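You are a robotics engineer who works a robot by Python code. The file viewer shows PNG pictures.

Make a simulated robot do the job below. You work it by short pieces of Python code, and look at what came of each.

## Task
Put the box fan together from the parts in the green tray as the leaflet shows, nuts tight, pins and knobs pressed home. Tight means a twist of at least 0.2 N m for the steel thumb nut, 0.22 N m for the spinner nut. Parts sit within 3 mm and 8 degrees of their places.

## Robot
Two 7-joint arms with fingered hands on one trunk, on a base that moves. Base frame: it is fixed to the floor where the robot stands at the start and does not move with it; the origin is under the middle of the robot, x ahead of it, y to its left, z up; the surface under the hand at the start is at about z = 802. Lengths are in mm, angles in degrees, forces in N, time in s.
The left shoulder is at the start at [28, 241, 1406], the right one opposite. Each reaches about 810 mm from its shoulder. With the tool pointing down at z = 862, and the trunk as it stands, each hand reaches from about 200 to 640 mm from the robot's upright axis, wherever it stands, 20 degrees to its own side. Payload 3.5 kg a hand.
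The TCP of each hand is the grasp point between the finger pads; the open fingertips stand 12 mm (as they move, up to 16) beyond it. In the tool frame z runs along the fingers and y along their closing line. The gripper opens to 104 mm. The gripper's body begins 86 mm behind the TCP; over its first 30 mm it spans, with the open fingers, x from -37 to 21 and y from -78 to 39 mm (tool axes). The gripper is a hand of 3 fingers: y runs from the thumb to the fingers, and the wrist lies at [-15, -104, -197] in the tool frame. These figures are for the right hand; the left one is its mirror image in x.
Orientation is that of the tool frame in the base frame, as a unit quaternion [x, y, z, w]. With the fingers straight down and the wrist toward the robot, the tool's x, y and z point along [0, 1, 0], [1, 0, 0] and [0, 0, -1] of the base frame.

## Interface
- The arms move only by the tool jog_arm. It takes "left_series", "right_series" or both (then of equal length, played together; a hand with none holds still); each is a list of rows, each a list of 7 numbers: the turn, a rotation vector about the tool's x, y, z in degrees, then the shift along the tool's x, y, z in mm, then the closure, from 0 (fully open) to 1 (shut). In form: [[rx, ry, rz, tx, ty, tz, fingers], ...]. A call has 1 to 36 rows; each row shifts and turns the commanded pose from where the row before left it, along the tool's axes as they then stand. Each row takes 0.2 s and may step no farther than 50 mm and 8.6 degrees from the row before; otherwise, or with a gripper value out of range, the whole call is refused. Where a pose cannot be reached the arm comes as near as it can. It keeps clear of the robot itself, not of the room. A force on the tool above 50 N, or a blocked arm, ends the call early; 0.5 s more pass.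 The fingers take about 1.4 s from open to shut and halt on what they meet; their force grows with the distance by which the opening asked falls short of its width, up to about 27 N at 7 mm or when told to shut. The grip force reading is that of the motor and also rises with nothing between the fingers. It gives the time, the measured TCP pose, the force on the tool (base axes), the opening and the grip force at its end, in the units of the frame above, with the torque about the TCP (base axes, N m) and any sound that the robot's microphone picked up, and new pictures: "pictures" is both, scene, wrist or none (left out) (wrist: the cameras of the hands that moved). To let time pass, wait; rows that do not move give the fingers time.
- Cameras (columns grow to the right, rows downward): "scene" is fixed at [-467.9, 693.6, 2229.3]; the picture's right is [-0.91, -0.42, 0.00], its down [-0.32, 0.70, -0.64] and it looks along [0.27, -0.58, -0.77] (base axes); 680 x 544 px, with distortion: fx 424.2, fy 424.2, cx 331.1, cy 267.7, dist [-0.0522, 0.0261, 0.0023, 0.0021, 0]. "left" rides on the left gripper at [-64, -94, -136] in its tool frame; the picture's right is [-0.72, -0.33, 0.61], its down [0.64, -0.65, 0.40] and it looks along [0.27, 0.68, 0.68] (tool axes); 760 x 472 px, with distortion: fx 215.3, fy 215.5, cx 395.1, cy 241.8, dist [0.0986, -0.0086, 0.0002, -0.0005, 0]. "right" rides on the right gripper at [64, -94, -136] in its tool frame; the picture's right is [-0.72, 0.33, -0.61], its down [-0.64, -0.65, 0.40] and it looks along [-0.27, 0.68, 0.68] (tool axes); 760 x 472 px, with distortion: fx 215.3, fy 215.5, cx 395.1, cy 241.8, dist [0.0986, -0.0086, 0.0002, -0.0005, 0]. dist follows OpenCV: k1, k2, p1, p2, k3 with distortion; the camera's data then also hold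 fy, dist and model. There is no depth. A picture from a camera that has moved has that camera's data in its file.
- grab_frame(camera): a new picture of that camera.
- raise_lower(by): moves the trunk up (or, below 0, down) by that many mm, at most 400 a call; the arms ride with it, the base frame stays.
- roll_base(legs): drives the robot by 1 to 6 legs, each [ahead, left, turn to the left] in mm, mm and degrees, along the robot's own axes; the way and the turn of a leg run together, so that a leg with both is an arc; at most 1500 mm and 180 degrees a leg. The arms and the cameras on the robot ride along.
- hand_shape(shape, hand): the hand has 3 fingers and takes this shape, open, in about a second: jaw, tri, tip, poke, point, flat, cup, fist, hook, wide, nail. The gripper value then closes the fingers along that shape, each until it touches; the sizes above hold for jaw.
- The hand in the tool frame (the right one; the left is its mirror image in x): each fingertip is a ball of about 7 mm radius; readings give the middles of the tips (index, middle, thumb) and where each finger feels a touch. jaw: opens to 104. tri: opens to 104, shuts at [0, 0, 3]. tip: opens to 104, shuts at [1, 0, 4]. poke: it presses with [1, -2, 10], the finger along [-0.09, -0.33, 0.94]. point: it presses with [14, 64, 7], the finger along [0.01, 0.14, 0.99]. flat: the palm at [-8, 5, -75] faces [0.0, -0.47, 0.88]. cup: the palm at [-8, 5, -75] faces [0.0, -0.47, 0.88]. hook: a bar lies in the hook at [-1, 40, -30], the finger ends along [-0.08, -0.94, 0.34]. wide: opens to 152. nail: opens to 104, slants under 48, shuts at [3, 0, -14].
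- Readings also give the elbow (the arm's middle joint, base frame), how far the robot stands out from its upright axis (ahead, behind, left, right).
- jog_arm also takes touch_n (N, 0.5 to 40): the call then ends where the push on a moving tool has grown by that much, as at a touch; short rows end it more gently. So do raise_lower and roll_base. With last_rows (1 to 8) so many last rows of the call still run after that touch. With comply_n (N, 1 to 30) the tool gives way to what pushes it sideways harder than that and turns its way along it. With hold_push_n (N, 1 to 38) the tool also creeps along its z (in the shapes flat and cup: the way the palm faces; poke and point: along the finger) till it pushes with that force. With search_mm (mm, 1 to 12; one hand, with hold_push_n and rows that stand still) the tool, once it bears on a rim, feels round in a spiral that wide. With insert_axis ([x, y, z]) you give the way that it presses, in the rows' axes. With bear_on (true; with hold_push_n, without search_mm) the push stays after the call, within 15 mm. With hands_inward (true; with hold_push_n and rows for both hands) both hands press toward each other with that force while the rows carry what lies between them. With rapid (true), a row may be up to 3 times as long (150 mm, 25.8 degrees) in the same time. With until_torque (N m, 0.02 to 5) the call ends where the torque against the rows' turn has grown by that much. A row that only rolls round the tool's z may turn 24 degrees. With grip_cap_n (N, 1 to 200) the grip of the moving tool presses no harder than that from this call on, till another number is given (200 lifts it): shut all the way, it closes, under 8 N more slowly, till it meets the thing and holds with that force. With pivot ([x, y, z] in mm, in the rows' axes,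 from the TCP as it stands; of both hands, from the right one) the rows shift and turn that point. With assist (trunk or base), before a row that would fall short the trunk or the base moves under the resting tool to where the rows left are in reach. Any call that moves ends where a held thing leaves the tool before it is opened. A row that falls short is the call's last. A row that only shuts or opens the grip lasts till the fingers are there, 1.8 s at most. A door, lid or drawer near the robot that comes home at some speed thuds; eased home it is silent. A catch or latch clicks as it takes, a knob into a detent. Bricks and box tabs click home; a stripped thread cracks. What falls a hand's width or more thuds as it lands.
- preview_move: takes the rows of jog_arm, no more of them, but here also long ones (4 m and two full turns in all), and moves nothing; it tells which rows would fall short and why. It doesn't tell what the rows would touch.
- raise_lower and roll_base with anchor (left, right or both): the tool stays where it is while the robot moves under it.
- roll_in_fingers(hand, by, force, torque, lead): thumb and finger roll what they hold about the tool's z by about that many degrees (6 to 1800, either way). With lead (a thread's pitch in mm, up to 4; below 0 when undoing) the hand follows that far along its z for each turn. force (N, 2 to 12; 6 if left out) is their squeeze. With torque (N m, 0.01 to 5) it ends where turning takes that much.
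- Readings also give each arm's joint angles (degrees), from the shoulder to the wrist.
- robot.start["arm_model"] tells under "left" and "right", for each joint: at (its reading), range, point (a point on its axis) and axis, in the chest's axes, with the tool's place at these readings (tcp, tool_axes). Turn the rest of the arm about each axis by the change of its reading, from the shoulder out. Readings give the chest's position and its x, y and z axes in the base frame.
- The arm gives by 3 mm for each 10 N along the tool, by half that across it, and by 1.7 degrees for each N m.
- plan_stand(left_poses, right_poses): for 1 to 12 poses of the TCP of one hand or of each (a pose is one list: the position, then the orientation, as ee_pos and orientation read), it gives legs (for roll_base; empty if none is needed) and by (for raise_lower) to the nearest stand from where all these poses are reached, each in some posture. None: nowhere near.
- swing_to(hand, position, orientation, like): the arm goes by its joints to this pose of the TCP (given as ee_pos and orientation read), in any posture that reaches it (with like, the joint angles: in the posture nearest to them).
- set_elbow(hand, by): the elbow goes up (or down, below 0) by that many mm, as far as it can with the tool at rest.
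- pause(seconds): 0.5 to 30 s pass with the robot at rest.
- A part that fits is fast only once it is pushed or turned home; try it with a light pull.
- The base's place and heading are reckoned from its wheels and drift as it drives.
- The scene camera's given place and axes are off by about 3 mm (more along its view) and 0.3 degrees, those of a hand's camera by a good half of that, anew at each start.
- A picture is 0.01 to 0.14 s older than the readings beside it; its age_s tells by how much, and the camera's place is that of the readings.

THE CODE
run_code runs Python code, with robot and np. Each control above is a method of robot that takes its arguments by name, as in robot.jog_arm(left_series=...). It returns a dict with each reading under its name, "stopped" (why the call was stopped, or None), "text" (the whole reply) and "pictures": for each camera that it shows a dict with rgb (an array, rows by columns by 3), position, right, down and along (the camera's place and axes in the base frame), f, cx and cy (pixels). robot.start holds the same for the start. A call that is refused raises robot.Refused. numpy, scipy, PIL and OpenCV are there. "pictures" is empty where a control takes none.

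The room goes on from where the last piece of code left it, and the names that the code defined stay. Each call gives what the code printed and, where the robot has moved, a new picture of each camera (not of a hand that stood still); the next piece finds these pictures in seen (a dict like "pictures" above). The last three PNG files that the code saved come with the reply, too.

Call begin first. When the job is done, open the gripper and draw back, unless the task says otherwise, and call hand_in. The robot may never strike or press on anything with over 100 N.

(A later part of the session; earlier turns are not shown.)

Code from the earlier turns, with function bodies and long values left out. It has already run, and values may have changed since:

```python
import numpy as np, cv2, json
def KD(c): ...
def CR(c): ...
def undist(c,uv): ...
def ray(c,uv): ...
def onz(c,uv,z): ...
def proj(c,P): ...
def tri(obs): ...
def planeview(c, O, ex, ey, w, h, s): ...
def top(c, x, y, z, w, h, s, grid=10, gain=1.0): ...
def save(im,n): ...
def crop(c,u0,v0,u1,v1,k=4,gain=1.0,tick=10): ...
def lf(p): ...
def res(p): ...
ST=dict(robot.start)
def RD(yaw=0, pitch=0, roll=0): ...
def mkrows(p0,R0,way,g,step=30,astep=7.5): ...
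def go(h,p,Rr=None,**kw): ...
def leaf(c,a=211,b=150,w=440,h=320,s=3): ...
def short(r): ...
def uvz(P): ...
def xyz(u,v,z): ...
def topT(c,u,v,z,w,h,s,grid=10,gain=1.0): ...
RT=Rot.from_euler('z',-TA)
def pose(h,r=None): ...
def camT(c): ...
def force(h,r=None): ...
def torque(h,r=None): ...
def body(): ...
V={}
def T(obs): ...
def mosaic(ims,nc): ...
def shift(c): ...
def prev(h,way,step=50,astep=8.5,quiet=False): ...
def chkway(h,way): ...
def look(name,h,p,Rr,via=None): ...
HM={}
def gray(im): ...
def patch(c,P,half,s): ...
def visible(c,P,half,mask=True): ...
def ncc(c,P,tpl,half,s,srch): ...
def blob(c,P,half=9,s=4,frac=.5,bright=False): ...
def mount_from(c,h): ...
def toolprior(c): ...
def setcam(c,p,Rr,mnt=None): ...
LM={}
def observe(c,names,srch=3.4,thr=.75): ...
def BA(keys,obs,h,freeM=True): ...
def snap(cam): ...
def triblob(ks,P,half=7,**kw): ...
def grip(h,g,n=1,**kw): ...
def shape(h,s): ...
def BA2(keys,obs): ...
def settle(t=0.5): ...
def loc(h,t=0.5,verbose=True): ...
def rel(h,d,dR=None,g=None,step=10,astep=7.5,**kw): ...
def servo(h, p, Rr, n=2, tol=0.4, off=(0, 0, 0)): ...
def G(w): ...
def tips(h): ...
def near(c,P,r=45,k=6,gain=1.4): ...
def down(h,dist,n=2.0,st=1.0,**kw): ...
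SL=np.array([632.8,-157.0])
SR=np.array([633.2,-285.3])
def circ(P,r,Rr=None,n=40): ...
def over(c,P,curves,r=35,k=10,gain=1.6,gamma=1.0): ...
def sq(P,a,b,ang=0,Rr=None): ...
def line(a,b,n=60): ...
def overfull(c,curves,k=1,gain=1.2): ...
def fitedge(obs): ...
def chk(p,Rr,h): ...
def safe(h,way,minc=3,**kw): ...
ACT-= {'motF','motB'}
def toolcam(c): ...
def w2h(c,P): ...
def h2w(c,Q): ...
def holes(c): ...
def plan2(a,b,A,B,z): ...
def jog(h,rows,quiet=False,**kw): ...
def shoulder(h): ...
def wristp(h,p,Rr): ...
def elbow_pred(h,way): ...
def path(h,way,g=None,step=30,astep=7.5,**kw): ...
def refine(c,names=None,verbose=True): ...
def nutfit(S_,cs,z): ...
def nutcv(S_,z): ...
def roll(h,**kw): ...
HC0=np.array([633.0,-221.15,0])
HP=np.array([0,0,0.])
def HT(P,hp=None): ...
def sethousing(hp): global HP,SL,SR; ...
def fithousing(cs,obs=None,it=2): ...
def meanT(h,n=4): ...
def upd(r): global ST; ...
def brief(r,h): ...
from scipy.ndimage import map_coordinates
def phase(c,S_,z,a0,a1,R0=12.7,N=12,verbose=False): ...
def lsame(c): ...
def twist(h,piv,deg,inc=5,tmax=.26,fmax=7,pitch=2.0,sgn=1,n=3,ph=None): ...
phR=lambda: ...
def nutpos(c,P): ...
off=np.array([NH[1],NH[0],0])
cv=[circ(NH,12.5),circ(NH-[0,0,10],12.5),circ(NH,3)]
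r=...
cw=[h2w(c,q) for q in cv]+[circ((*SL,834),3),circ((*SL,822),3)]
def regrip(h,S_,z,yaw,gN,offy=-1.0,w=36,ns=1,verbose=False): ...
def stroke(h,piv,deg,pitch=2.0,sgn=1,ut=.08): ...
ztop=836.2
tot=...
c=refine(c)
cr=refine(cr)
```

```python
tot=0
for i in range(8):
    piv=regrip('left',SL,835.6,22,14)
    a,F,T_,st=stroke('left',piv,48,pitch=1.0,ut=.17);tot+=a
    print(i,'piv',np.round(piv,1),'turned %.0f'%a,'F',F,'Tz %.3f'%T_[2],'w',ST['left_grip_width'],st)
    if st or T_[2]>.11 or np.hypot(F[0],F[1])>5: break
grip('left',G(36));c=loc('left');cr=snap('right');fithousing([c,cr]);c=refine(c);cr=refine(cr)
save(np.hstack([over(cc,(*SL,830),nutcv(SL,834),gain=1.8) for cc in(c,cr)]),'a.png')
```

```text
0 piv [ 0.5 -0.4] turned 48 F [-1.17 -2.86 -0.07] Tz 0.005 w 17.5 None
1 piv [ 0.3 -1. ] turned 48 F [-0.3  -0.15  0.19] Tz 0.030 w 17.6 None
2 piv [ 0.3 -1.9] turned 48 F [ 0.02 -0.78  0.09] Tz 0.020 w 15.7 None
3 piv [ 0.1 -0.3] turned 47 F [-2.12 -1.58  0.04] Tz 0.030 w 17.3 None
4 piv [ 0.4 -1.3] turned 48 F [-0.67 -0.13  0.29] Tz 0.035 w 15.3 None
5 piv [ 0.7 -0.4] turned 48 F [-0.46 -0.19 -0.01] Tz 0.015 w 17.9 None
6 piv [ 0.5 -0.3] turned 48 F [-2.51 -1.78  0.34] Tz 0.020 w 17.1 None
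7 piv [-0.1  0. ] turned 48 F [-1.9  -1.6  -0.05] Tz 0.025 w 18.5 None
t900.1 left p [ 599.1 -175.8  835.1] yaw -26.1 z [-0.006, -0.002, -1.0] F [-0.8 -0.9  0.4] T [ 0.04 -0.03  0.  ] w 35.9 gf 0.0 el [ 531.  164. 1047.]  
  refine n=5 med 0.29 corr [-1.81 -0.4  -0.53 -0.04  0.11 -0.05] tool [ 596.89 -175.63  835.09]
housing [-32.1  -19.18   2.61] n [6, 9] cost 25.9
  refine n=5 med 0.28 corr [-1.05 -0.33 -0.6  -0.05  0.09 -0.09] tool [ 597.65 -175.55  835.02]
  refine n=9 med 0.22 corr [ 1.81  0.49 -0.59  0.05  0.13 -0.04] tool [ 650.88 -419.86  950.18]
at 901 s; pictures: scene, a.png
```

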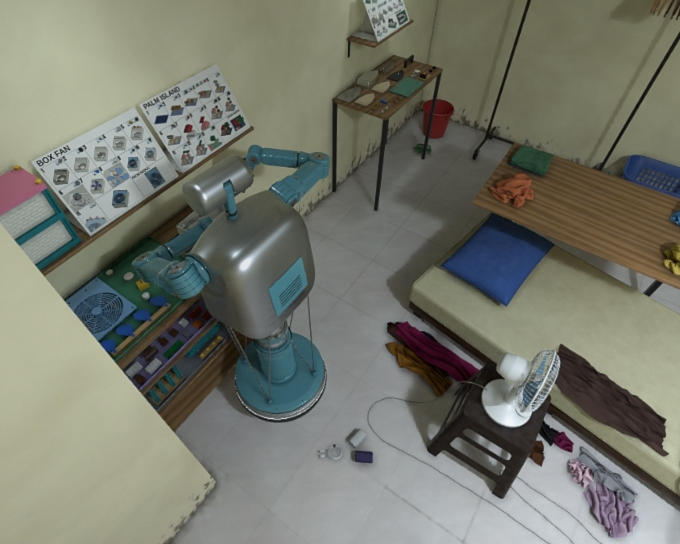

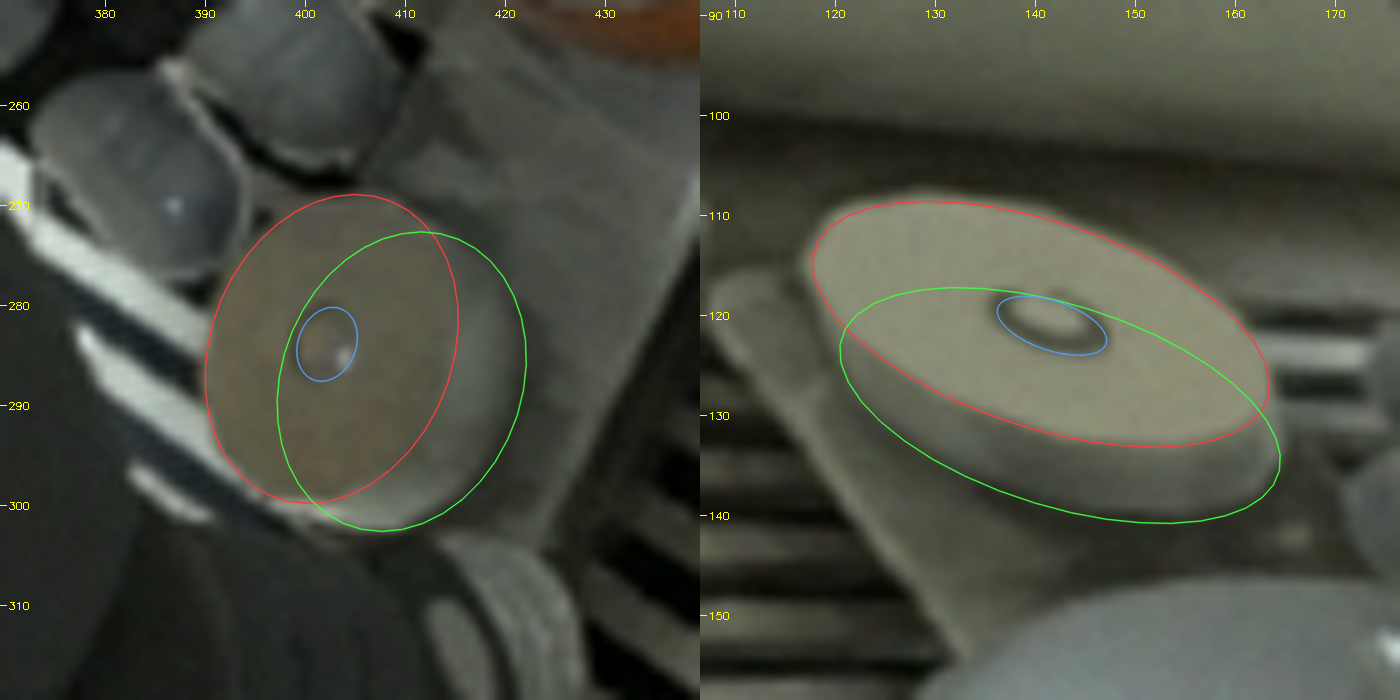

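```python
tot=0
for i in range(8):
    piv=regrip('left',SL,835.5,22,14)
    a,F,T_,st=stroke('left',piv,48,pitch=1.0,ut=.17);tot+=a
    print(i,'piv',np.round(piv,1),'turned %.0f'%a,'F',F,'Tz %.3f'%T_[2],'w',ST['left_grip_width'],st)
    if st or T_[2]>.1 or np.hypot(F[0],F[1])>5: break
grip('left',G(36));c=loc('left');cr=snap('right');fithousing([c,cr]);c=refine(c);cr=refine(cr)
save(np.hstack([over(cc,(*SL,830),nutcv(SL,834),gain=1.8) for cc in(c,cr)]),'a.png')
```

```text
0 piv [ 0.4 -1. ] turned 48 F [-3.48  0.13  0.04] Tz 0.055 w 12.9 None
1 piv [1.4 0.5] turned 48 F [-2.76 -0.2   3.81] Tz 0.020 w 7.2 None
2 piv [ 0.1 -0.9] turned 48 F [-2.12  0.3  -0.05] Tz 0.080 w 14.1 None
3 piv [ 0.7 -0.5] turned 42 F [ 0.16 -2.81 -0.07] Tz 0.185 w 8.1 stopped in row 8 (left hand): the torque grew by the amount asked; the commanded pose is now the measured one
t952.4 left p [ 597.8 -177.1  835.2] yaw -21.3 z [0.008, -0.004, -1.0] F [ 0.1 -1.2 -0.1] T [-0.01 -0.01  0.  ] w 38.4 gf 0.0 el [ 527.  152. 1043.]  
  refine n=6 med 0.18 corr [-0.13 -2.18 -0.39  0.04  0.06 -0.43] tool [ 597.77 -179.06  834.78]
housing [-32.23 -16.63   2.2 ] n [7, 9] cost 33.8
  refine n=6 med 0.27 corr [-0.09  0.43 -0.39 -0.01  0.11 -0.15] tool [ 597.81 -176.45  834.79]
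  refine n=8 med 0.16 corr [-0.14 -0.74 -0.58  0.02  0.02  0.01] tool [ 650.49 -419.28  950.51]
at 953 s; pictures: scene, left, a.png
```

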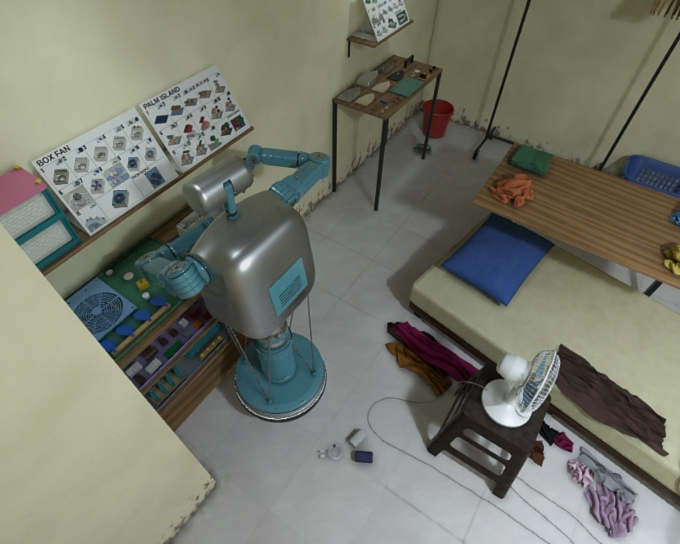

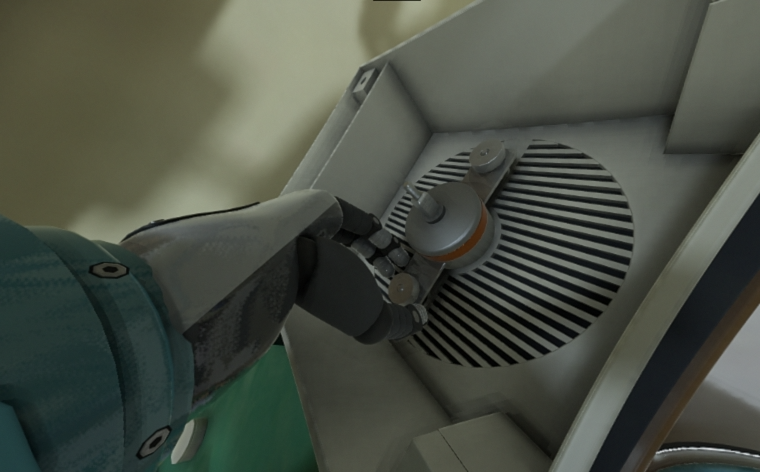

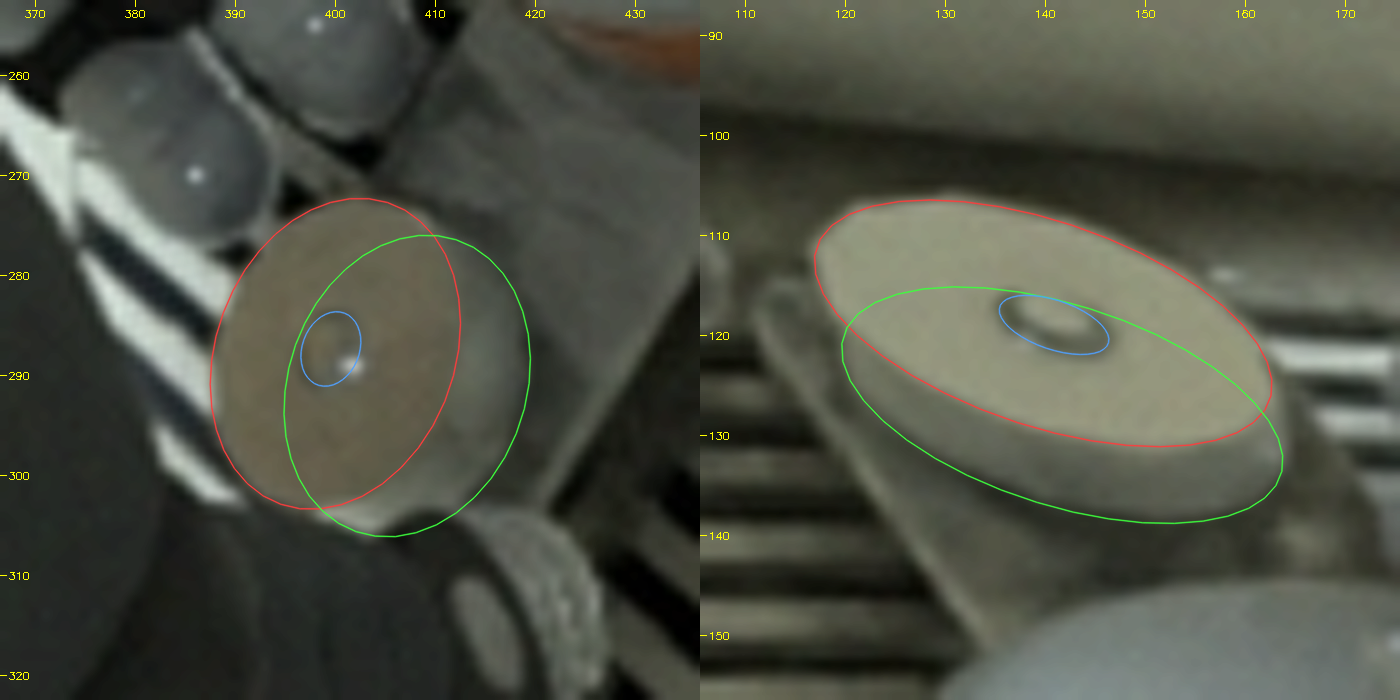

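```python
rref=cr
def rsame(c):
    d=dict(rref);d['rgb']=c['rgb'];return d
phL=lambda: tuple(map(float,phase(rsame(snap('right')),SL,834,50,130)))
print(phL())
piv=regrip('left',SL,835.6,20,22,verbose=True,ns=2);print(piv)
print(meanT('left'),phL())
if 11.5<ST['left_grip_width']<17: twist('left',piv,45,pitch=1,tmax=.265,ph=phL,n=4)
```

```text
(3.0, 0.059, 0.226, 54.0)
t960.8 left p [ 599.1 -174.8  834.8] yaw 20.0 z [-0.002, -0.003, -1.0] F [-1.8 -1.6 -0.1] T [-0.07  0.01  0.  ] w 15.2 gf 21.7 el [ 497.   83. 1019.] touch [[-5.8, 10.0, 3.5], [6.8, 9.8, 3.0], [0.0, -12.7, 2.5]] 
(np.float64(0.45596647769810034), np.float64(-0.3122683014612726))
(array([-1.86, -1.63, -0.13]), array([-0.  , -0.01,  0.01])) (2.5, 0.221, 0.248, 43.0)
  +5 F [-0.75 -0.34 -0.  ] Tz 0.098 w 14.6 gf 21.7 touch [[-6.0, 8.8, 4.1], [6.9, 10.2, 4.0], [0.3, -13.4, 3.7]] ph (3.0, 0.063, 0.23, 44.0)
  +10 F [-0.73 -1.52 -0.17] Tz 0.155 w 15.0 gf 21.5 touch [[-6.7, 9.3, 4.6], [7.5, 9.0, 4.4], [-0.5, -13.0, 2.9]] ph (1.5, 0.059, 0.23, 43.0)
  +15 F [-1.18 -3.28 -0.12] Tz 0.245 w 14.5 gf 22.6 touch [[-6.6, 8.9, 3.3], [9.0, 9.6, 3.5], [0.9, -12.9, 3.0]] ph (3.5, 0.151, 0.309, 49.0)
  +20 F [-0.76 -4.28  0.03] Tz 0.250 w 14.7 gf 21.7 touch [[-6.3, 9.0, 4.0], [9.1, 8.6, 3.8], [1.5, -13.2, 1.6]] ph (26.5, 0.117, 0.246, 54.0)
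  +25 F [-2.59 -2.34 -0.16] Tz 0.253 w 14.7 gf 21.4 touch [[-7.1, 8.3, 4.7], [9.2, 9.2, 3.4], [1.6, -12.9, 1.4]] ph (19.0, 0.077, 0.215, 54.0)
  +30 F [-0.08 -3.47 -0.07] Tz 0.263 w 15.0 gf 22.0 touch [[-8.6, 8.2, 4.6], [9.0, 11.0, 4.5], [2.5, -12.5, 1.2]] ph (14.5, 0.051, 0.215, 54.0)
  +35 F [-0.21 -3.79  0.15] Tz 0.223 w 14.5 gf 21.4 touch [[-6.6, 7.9, 4.3], [6.9, 9.3, 3.6], [2.4, -12.7, 2.3]] ph (11.5, 0.072, 0.196, 54.0)
  +40 F [-2.02 -2.62 -0.09] Tz 0.230 w 14.5 gf 21.9 touch [[-5.1, 8.1, 2.8], [7.6, 10.9, 4.2], [1.5, -12.4, 3.0]] ph (10.0, 0.055, 0.214, 54.0)
  +45 F [-1.85 -2.51 -0.13] Tz 0.220 w 14.1 gf 22.2 touch [[-3.7, 9.5, 4.4], [5.9, 10.3, 4.3], [0.6, -13.7, 2.7]] ph (8.5, 0.065, 0.219, 54.0)
at 986 s; pictures: scene, left
```

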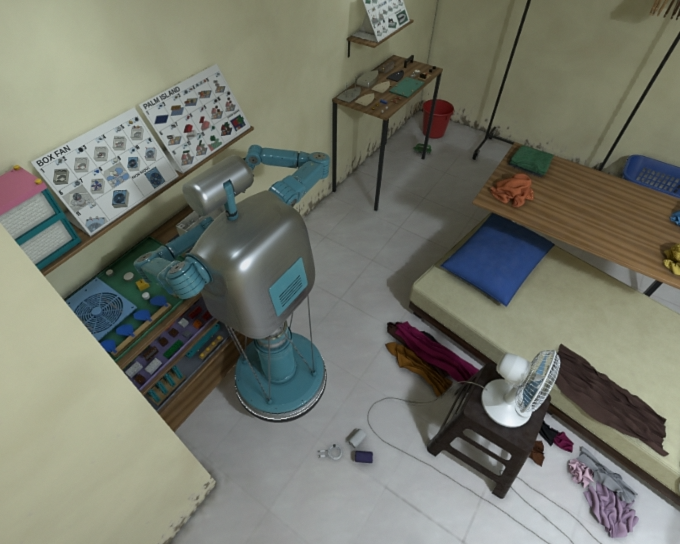

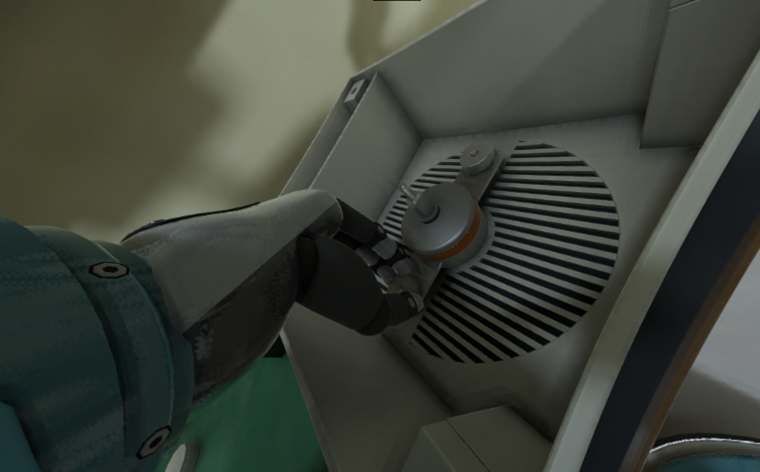

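```python
grip('left',G(36));settle();c=snap('left');cr=snap('right');fithousing([c,cr]);rref=refine(cr)
print(phL())
piv=regrip('left',SL,835.3,20,26,verbose=True,ns=2);print(piv)
print(meanT('left'),phL())
if 11<ST['left_grip_width']<17: twist('left',piv,35,pitch=1,tmax=.28,ph=phL,n=4)
```

```text
t987.5 left p [ 599.  -177.4  834.9] yaw -25.2 z [0.003, -0.0, -1.0] F [-0.7 -0.8  0.2] T [0. 0. 0.] w 36.1 gf 0.1 el [ 528.  162. 1041.]  
housing [-32.23 -16.13   2.02] n [7, 9] cost 21.5
  refine n=9 med 0.29 corr [-0.54 -0.66 -0.54  0.04  0.01  0.14] tool [ 650.04 -419.26  950.54]
(11.5, 0.049, 0.232, 54.0)
t995.7 left p [ 600.2 -169.5  838.6] yaw 20.3 z [-0.01, 0.003, -1.0] F [-1.6  6.2  3.9] T [0.09 0.14 0.12] w 0.0 gf 26.0 el [ 496.   87. 1023.] touch [[-15.2, 6.2, 4.9], None, [5.1, -5.7, 5.2]] 
(np.float64(-0.9747760376193052), np.float64(-1.7251564295031105))
(array([0.14, 8.61, 7.39]), array([0.09, 0.08, 0.07])) (15.5, 0.253, 0.291, 24.0)
at 998 s; pictures: scene, left
```

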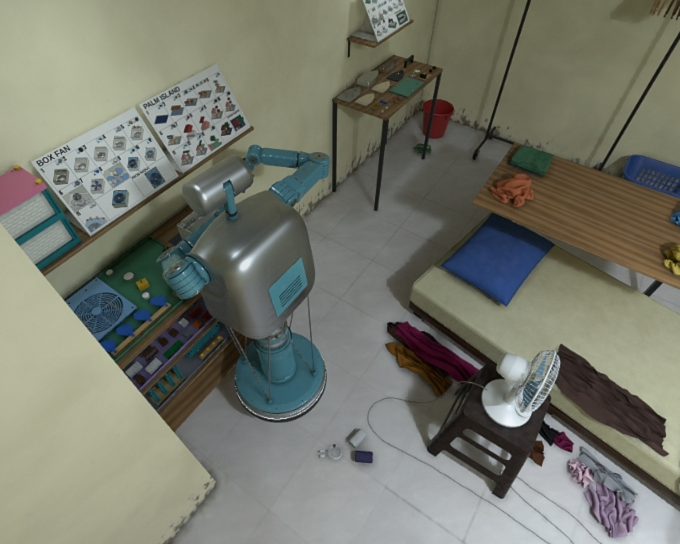

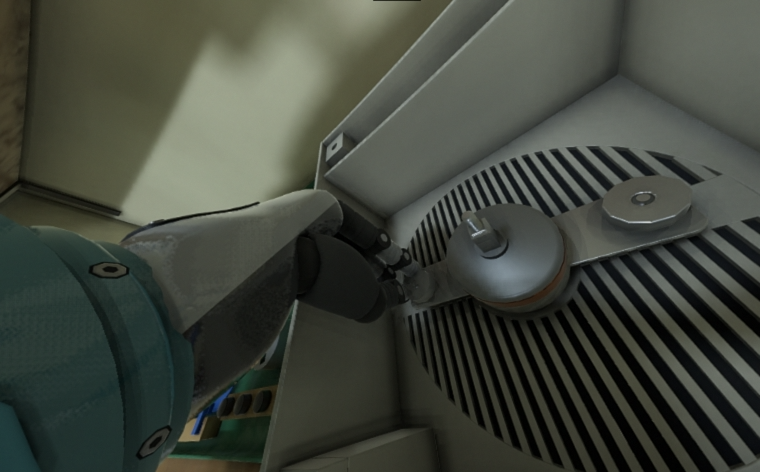

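```python
grip('left',G(40),grip_cap_n=7);rel('left',(0,0,20),step=5);settle()
c=snap('left');cr=snap('right')
save(np.vstack([overfull(cc,[line(LM[a]['P'],LM[b]['P']) for a,b in(('FL','FR'),('FR','BR'),('BR','BL'),('BL','FL'))]+[circ((*SL,834),12.5),circ((*SR,834),12.5)],1.5) for cc in(c,cr)]),'a.png')
```

```text
t999.8 left p [ 601.6 -168.5  839.6] yaw 20.5 z [-0.008, 0.009, -1.0] F [-0.1  1.1 -0.1] T [ 0.01 -0.01 -0.01] w 42.0 gf 0.1 el [ 498.   90. 1022.]  
t1001.1 left p [ 600.  -173.8  855.5] yaw 20.0 z [-0.003, 0.002, -1.0] F [ 0.1 -0.1 -0.1] T [0.02 0.03 0.01] w 41.1 gf 0.0 el [ 510.   84. 1040.]
at 1002 s; pictures: scene, left, a.png
```

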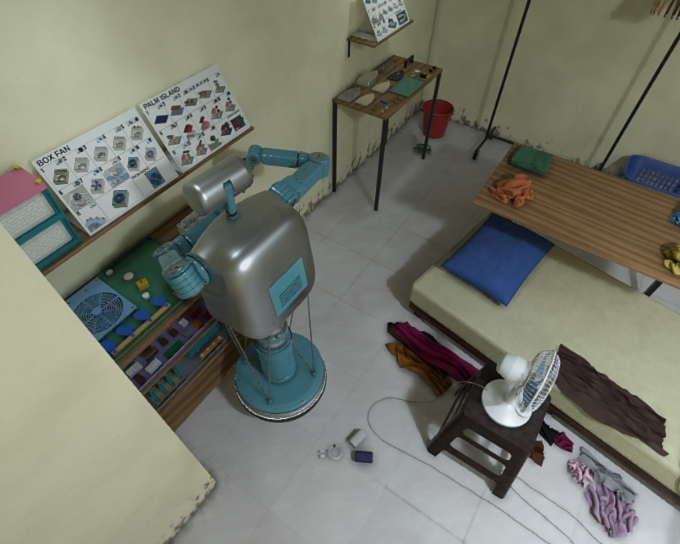

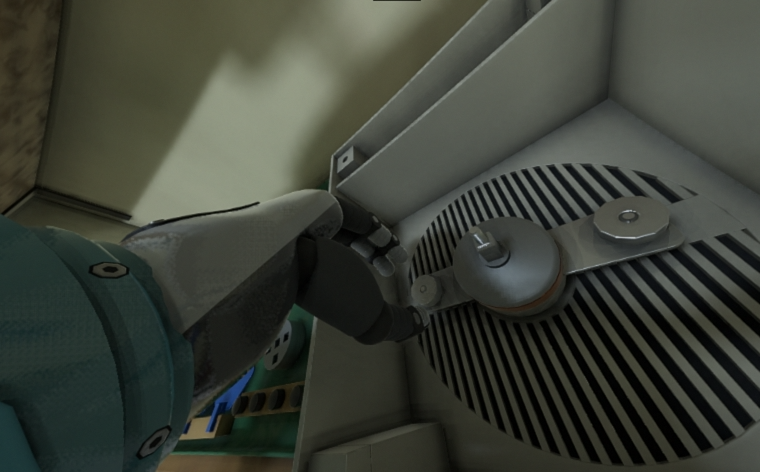

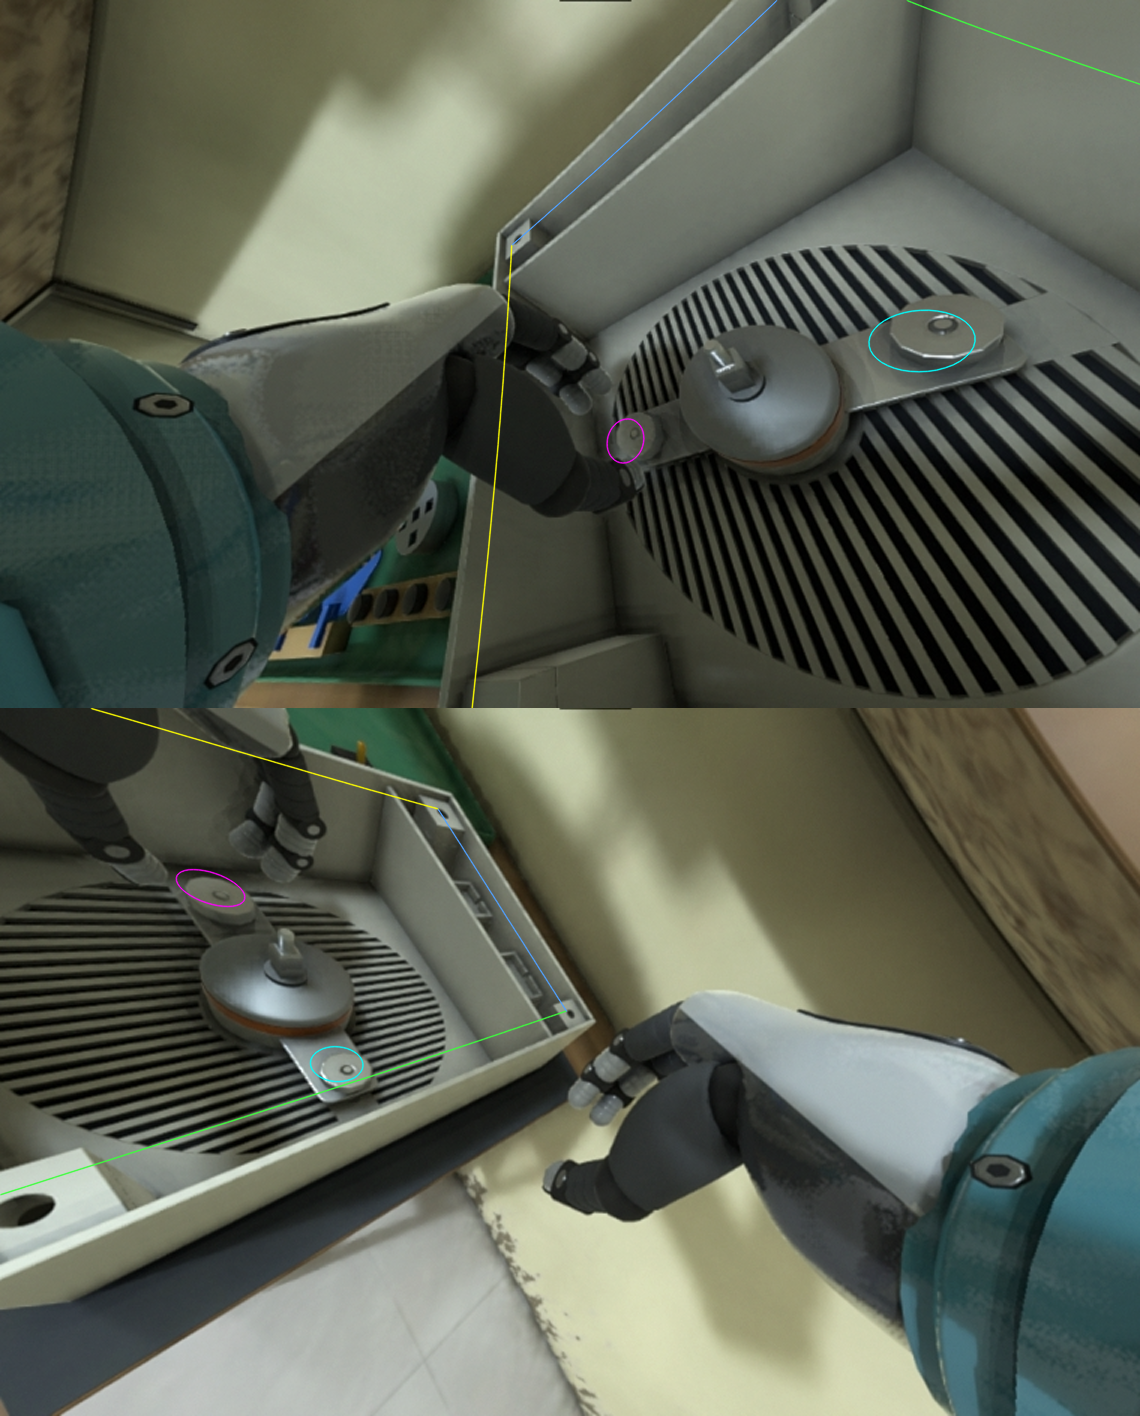

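```python
def coarse(cs,rng=12,arng=3):
    # dense match of the floor ring against the reference view
    from scipy.ndimage import gaussian_filter
    rr,tt=np.meshgrid(np.arange(42,106,1.5),np.radians(np.arange(0,360,1.5)))
    Q=np.stack([HC0[0]+rr*np.cos(tt),HC0[1]+rr*np.sin(tt),np.full(rr.shape,804.7)],-1).reshape(-1,3)
    Q=Q[np.abs(Q[:,0]-HC0[0])>28]
    def hp_(g): g=gaussian_filter(g,.6);m=gaussian_filter(g,5);return (g-m)/np.sqrt(gaussian_filter((g-m)**2,8)+20)
    uv=proj(V['h3'],Q);ref=map_coordinates(hp_(gray(V['h3']['rgb'])),[uv[:,1],uv[:,0]],order=1)
    G_=[hp_(gray(c['rgb']))*(1-HM[c['hand']]) for c in cs]
    def sc(hp):
        W=HT(Q[::2],hp);s=0
        for c,g in zip(cs,G_):
            uv=np.nan_to_num(proj(c,W),nan=-5);s+=(map_coordinates(g,[uv[:,1],uv[:,0]],order=1)*ref[::2]).mean()
        return s
    best=sorted([(sc(HP+[a,b,t]),a,b,t) for a in np.arange(-rng,rng+.1,3) for b in np.arange(-rng,rng+.1,1.2) for t in np.arange(-arng,arng+.1,.75)],reverse=True)
    print(np.round(best[:4],2));sethousing(HP+best[0][1:])
coarse([c,cr]);fithousing([c,cr],it=3);c=refine(c);rref=cr=refine(cr)
print(phL())
save(np.hstack([over(cc,(*SL,830),nutcv(SL,833.7),gain=1.8) for cc in(c,cr)]),'a.png')
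```

```text
[[ 1.05  6.   -6.    0.75]
 [ 1.04  3.    1.2   0.75]
 [ 1.04  9.   -6.    0.75]
 [ 1.03  0.    1.2   0.75]]
housing [-30.36 -22.81   2.5 ] n [7, 9] cost 15.9
  refine n=7 med 0.11 corr [-0.06  0.8   0.13 -0.04  0.06 -0.09] tool [ 599.55 -172.76  855.77]
  refine n=9 med 0.15 corr [-0.17 -0.42 -0.43 -0.   -0.06 -0.  ] tool [ 650.43 -419.6   950.73]
(9.0, 0.042, 0.218, 54.0)
at 1002 s; pictures: a.png
```

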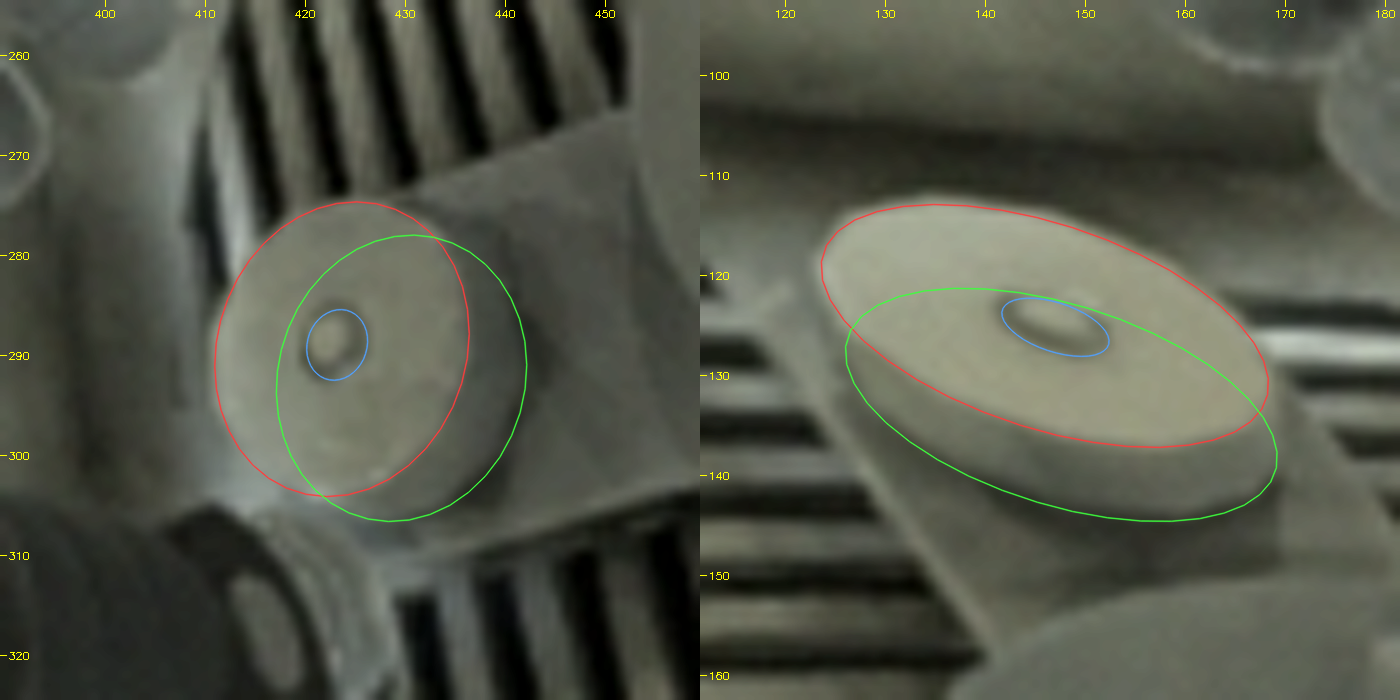

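```python
c=servo('left',(*SL,848),RD(20),n=1,off=(0,-.8,0))
piv=regrip('left',SL,835.2,20,21,verbose=True,ns=3,w=38);print(piv)
print(meanT('left'),phL())
if 11<ST['left_grip_width']<18: twist('left',piv,30,pitch=1,tmax=.275,ph=phL,n=4)
```

```text
servo n=6 left over [-0.4  -0.21  0.39] 0.25 deg
t1010.4 left p [ 601.3 -177.   837.1] yaw 20.2 z [0.0, 0.0, -1.0] F [-2.2  8.1  4.4] T [0.15 0.08 0.07] w 2.1 gf 21.2 el [ 504.   81. 1034.] touch [[-8.9, 10.2, 5.0], None, [6.3, -4.4, 3.7]] 
(np.float64(-6.419082102575589), np.float64(-3.681193144076021))
(array([-2.12, 11.35,  6.12]), array([0.12, 0.08, 0.07])) (25.5, 0.01, 0.045, 11.0)
at 1012 s; pictures: scene, left
```

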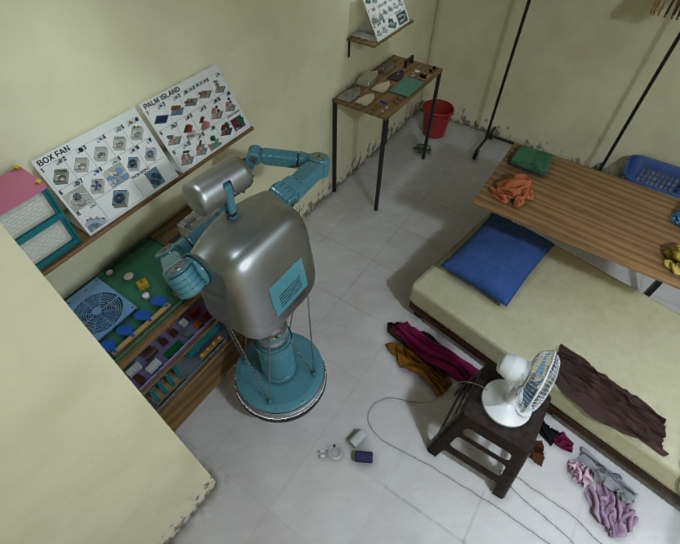

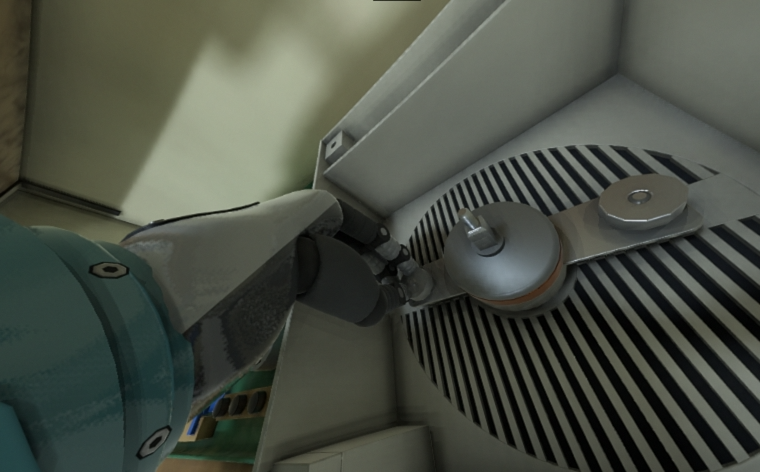

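```python
grip('left',G(40),grip_cap_n=7);rel('left',(0,0,20),step=5);settle()
c=snap('left');cr=snap('right')
coarse([c,cr],rng=9,arng=2.25);fithousing([c,cr],it=3);c=refine(c);rref=cr=refine(cr)
print(phL())
save(np.hstack([over(cc,(*SL,830),nutcv(SL,833.7),gain=1.8) for cc in(c,cr)]),'a.png')
```

```text
t1014.4 left p [ 601.7 -173.7  836.4] yaw 20.6 z [-0.006, 0.006, -1.0] F [0.1 1.  1. ] T [ 0.02 -0.02  0.01] w 40.7 gf 0.0 el [ 504.   81. 1034.]  
t1015.5 left p [ 600.3 -178.5  854.3] yaw 20.2 z [0.002, -0.001, -1.0] F [-0.9  0.1  0.2] T [-0.02  0.01  0.04] w 40.6 gf 0.1 el [ 508.   79. 1037.]  
[[ 1.36  3.    4.2   0.  ]
 [ 1.35  6.   -3.    0.  ]
 [ 1.34  9.   -3.    0.  ]
 [ 1.34  0.    4.2   0.  ]]
housing [-25.75 -26.65   8.29] n [4, 5] cost 67.1
  refine n=4 med 0.18 corr [ 2.42 -0.07 -0.51 -0.02 -0.05 -0.24] tool [ 603.03 -178.69  853.84]
  refine n=4 med 0.29 corr [ 2.79  0.28 -0.17 -0.09 -0.05 -0.15] tool [ 653.64 -419.01  949.88]
(17.5, 0.209, 0.386, 51.0)
at 1016 s; pictures: scene, left, a.png
```

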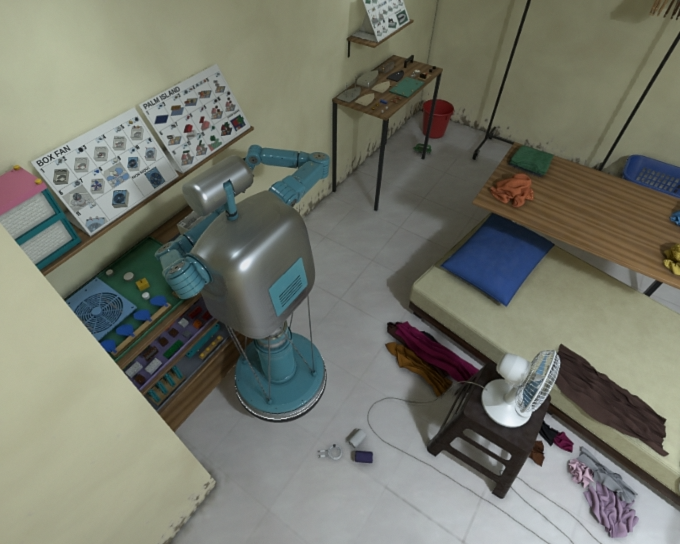

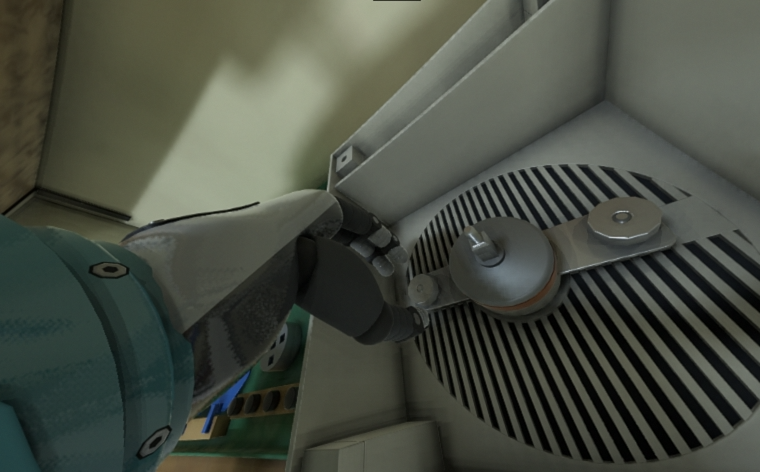

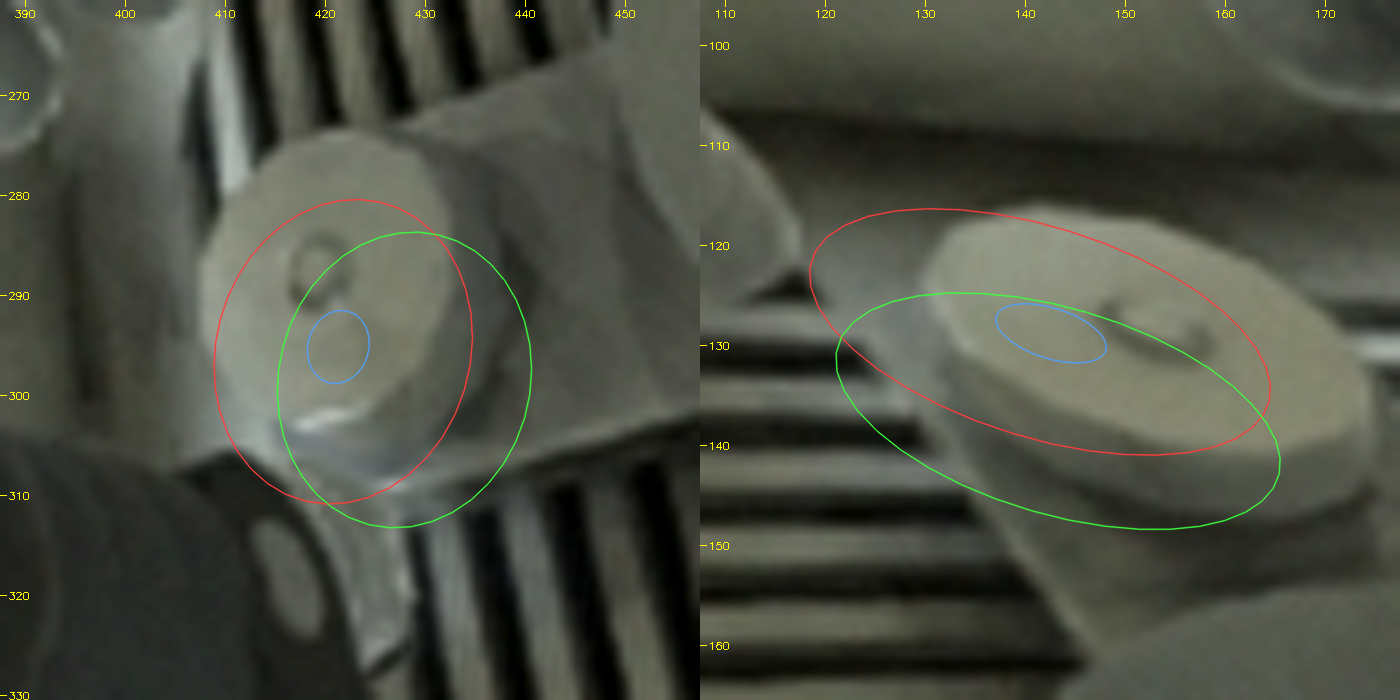

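```python
def findhole(c,P,srch=12):
    s=2.5;hf=8;n=int(2*hf*s);yy,xx=np.mgrid[:n,:n];tpl=np.clip((np.hypot(yy-n/2+.5,xx-n/2+.5)/s-4)*1.5+.5,0,1).astype(np.float32)
    return ncc(c,P,tpl,hf,s,srch)
def coarse(cs,srch=12):
    obs=[]
    for c in cs:
        c=setcam(c,*toolprior(c));o={}
        for n in('FL','FR','BL','BR'):
            if n in ACT and visible(c,LM[n]['P'],7):
                Q,sc=findhole(c,LM[n]['P'],srch)
                if Q is not None and sc>.72: o[n]=proj(c,Q)
        obs.append(o)
    print([list(o) for o in obs])
    fithousing(cs,obs,it=3)
sethousing([-30.4,-25,2.5])
coarse([c,cr]);c=refine(c);rref=cr=refine(cr)
print(phL())
save(np.hstack([over(cc,(*SL,830),nutcv(SL,833.7),gain=1.8) for cc in(c,cr)]),'a.png')
```

```text
[['BL'], ['BL', 'BR']]
housing [-28.16 -26.16   2.19] n [6, 9] cost 10.0
  refine n=6 med 0.18 corr [ 0.12  0.29  0.28 -0.05  0.05  0.05] tool [ 600.73 -178.32  854.63]
  refine n=9 med 0.13 corr [-0.2  -0.12  0.83 -0.   -0.01  0.06] tool [ 650.65 -419.41  950.88]
(9.5, 0.045, 0.228, 54.0)
at 1016 s; pictures: a.png
```

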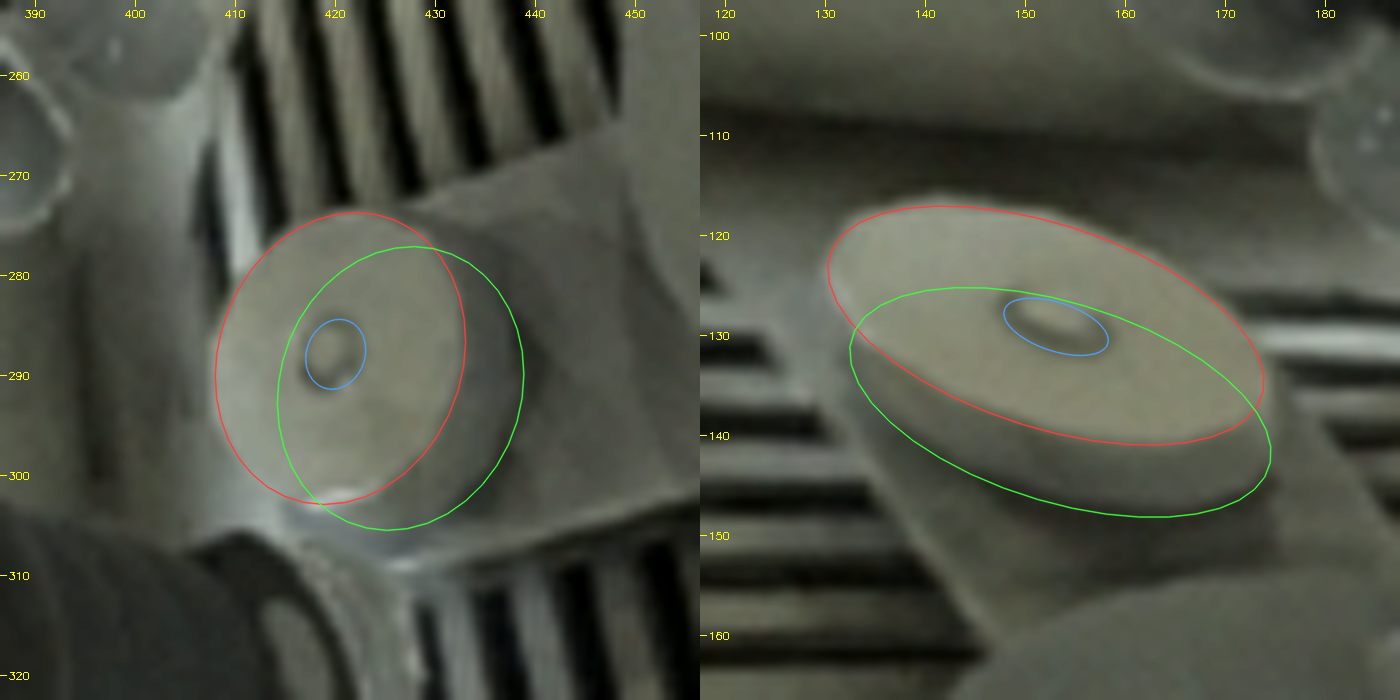

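```python
def goodgrip(h,R_=12.5):
    t=ST.get(h+'_touch')
    if not t or any(q is None for q in t): return False
    F=RT.apply(ST[h+'_mean force'])
    return all(abs(np.hypot(q[0],q[1]+1)-R_)<2.6 and q[2]<6 for q in t) and np.linalg.norm(F)<3.5
c=servo('left',(*SL,848),RD(24),n=1,off=(0,-.8,0))
piv=regrip('left',SL,835.9,24,7,verbose=True,ns=3,w=38);print(piv,loc('left')['tool'][0])
ok=goodgrip('left')
for gN in(13,20):
    if ok:
        grip('left',1.0,2,grip_cap_n=gN,quiet=True);settle(1);brief(ST,'left');ok=goodgrip('left')
print(ok)
if ok: twist('left',piv,35,pitch=1,tmax=.275,ph=phL,n=4)
```

```text
servo n=5 left over [-0.56  1.01 -0.6 ] 0.40 deg
t1022.0 left p [ 604.  -182.4  835.6] yaw 24.1 z [-0.005, -0.002, -1.0] F [ 1.3  0.9 -0.2] T [-0.    0.02 -0.01] w 16.6 gf 5.1 el [ 499.   68. 1035.] touch [[-5.9, 7.9, 4.0], [6.8, 8.2, 3.4], [-1.3, -14.1, 3.1]] 
  refine n=5 med 0.10 corr [ 0.08 -0.18  0.11 -0.06  0.03  0.07] tool [ 603.64 -182.51  836.15]
(np.float64(-0.1250103350090051), np.float64(-1.6361567590133317)) [ 603.64 -182.51  836.15]
t1023.9 left p [ 604.  -182.5  835.6] yaw 24.0 z [-0.005, -0.004, -1.0] F [0.8 1.  0.1] T [ 0.    0.   -0.04] w 15.7 gf 11.8 el [ 499.   68. 1035.] touch [[-7.2, 8.2, 3.9], [6.8, 7.5, 3.4], [-0.9, -15.6, 3.2]] 
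t1025.5 left p [ 604.  -182.1  835.7] yaw 24.0 z [-0.003, -0.001, -1.0] F [ 0.9  1.7 -0.1] T [-0.   -0.03 -0.05] w 13.6 gf 20.1 el [ 499.   67. 1029.] touch [[-7.5, 7.7, 4.3], [5.9, 7.3, 4.4], [-1.1, -15.3, 3.1]] 
True
  +5 F [0.36 3.92 0.09] Tz 0.018 w 14.2 gf 20.0 touch [[-6.9, 8.0, 3.8], [4.9, 7.2, 4.2], [-2.5, -14.9, 1.4]] ph (4.0, 0.093, 0.245, 35.0)
  +10 F [0.4  2.64 0.11] Tz 0.107 w 12.4 gf 20.2 touch [[-8.8, 7.9, 4.9], [6.4, 6.9, 3.6], [-1.4, -14.6, 2.7]] ph (3.0, 0.064, 0.204, 35.0)
  +15 F [-0.61 -0.15  0.01] Tz 0.033 w 12.8 gf 14.3 touch [[-7.2, 9.0, 4.8], [5.2, 7.9, 3.9], [-0.9, -14.1, 2.9]] ph (0.0, 0.065, 0.199, 40.0)
  +20 F [-0.63  0.24  0.23] Tz 0.098 w 10.6 gf 19.8 touch [[-8.1, 9.2, 4.9], [5.5, 7.3, 3.9], [-2.4, -14.4, 2.7]] ph (9.0, 0.054, 0.154, 42.0)
  +25 F [0.35 0.76 0.01] Tz 0.182 w 11.0 gf 19.9 touch [[-8.2, 7.9, 3.4], [6.1, 7.2, 4.3], [-1.9, -14.2, 3.3]] ph (7.5, 0.085, 0.152, 44.0)
  +30 F [ 1.8  -1.71  0.23] Tz 0.225 w 11.5 gf 20.0 touch [[-4.6, 9.5, 5.2], [6.3, 9.7, 5.1], [1.5, -13.8, 3.9]] ph (6.0, 0.158, 0.287, 54.0)
  +35 F [ 0.51 -0.79  0.01] Tz 0.270 w 11.5 gf 20.1 touch [[-5.0, 10.1, 5.1], [6.1, 8.7, 5.6], [1.8, -14.1, 3.0]] ph (7.0, 0.057, 0.222, 54.0)
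at 1044 s; pictures: scene, left
```

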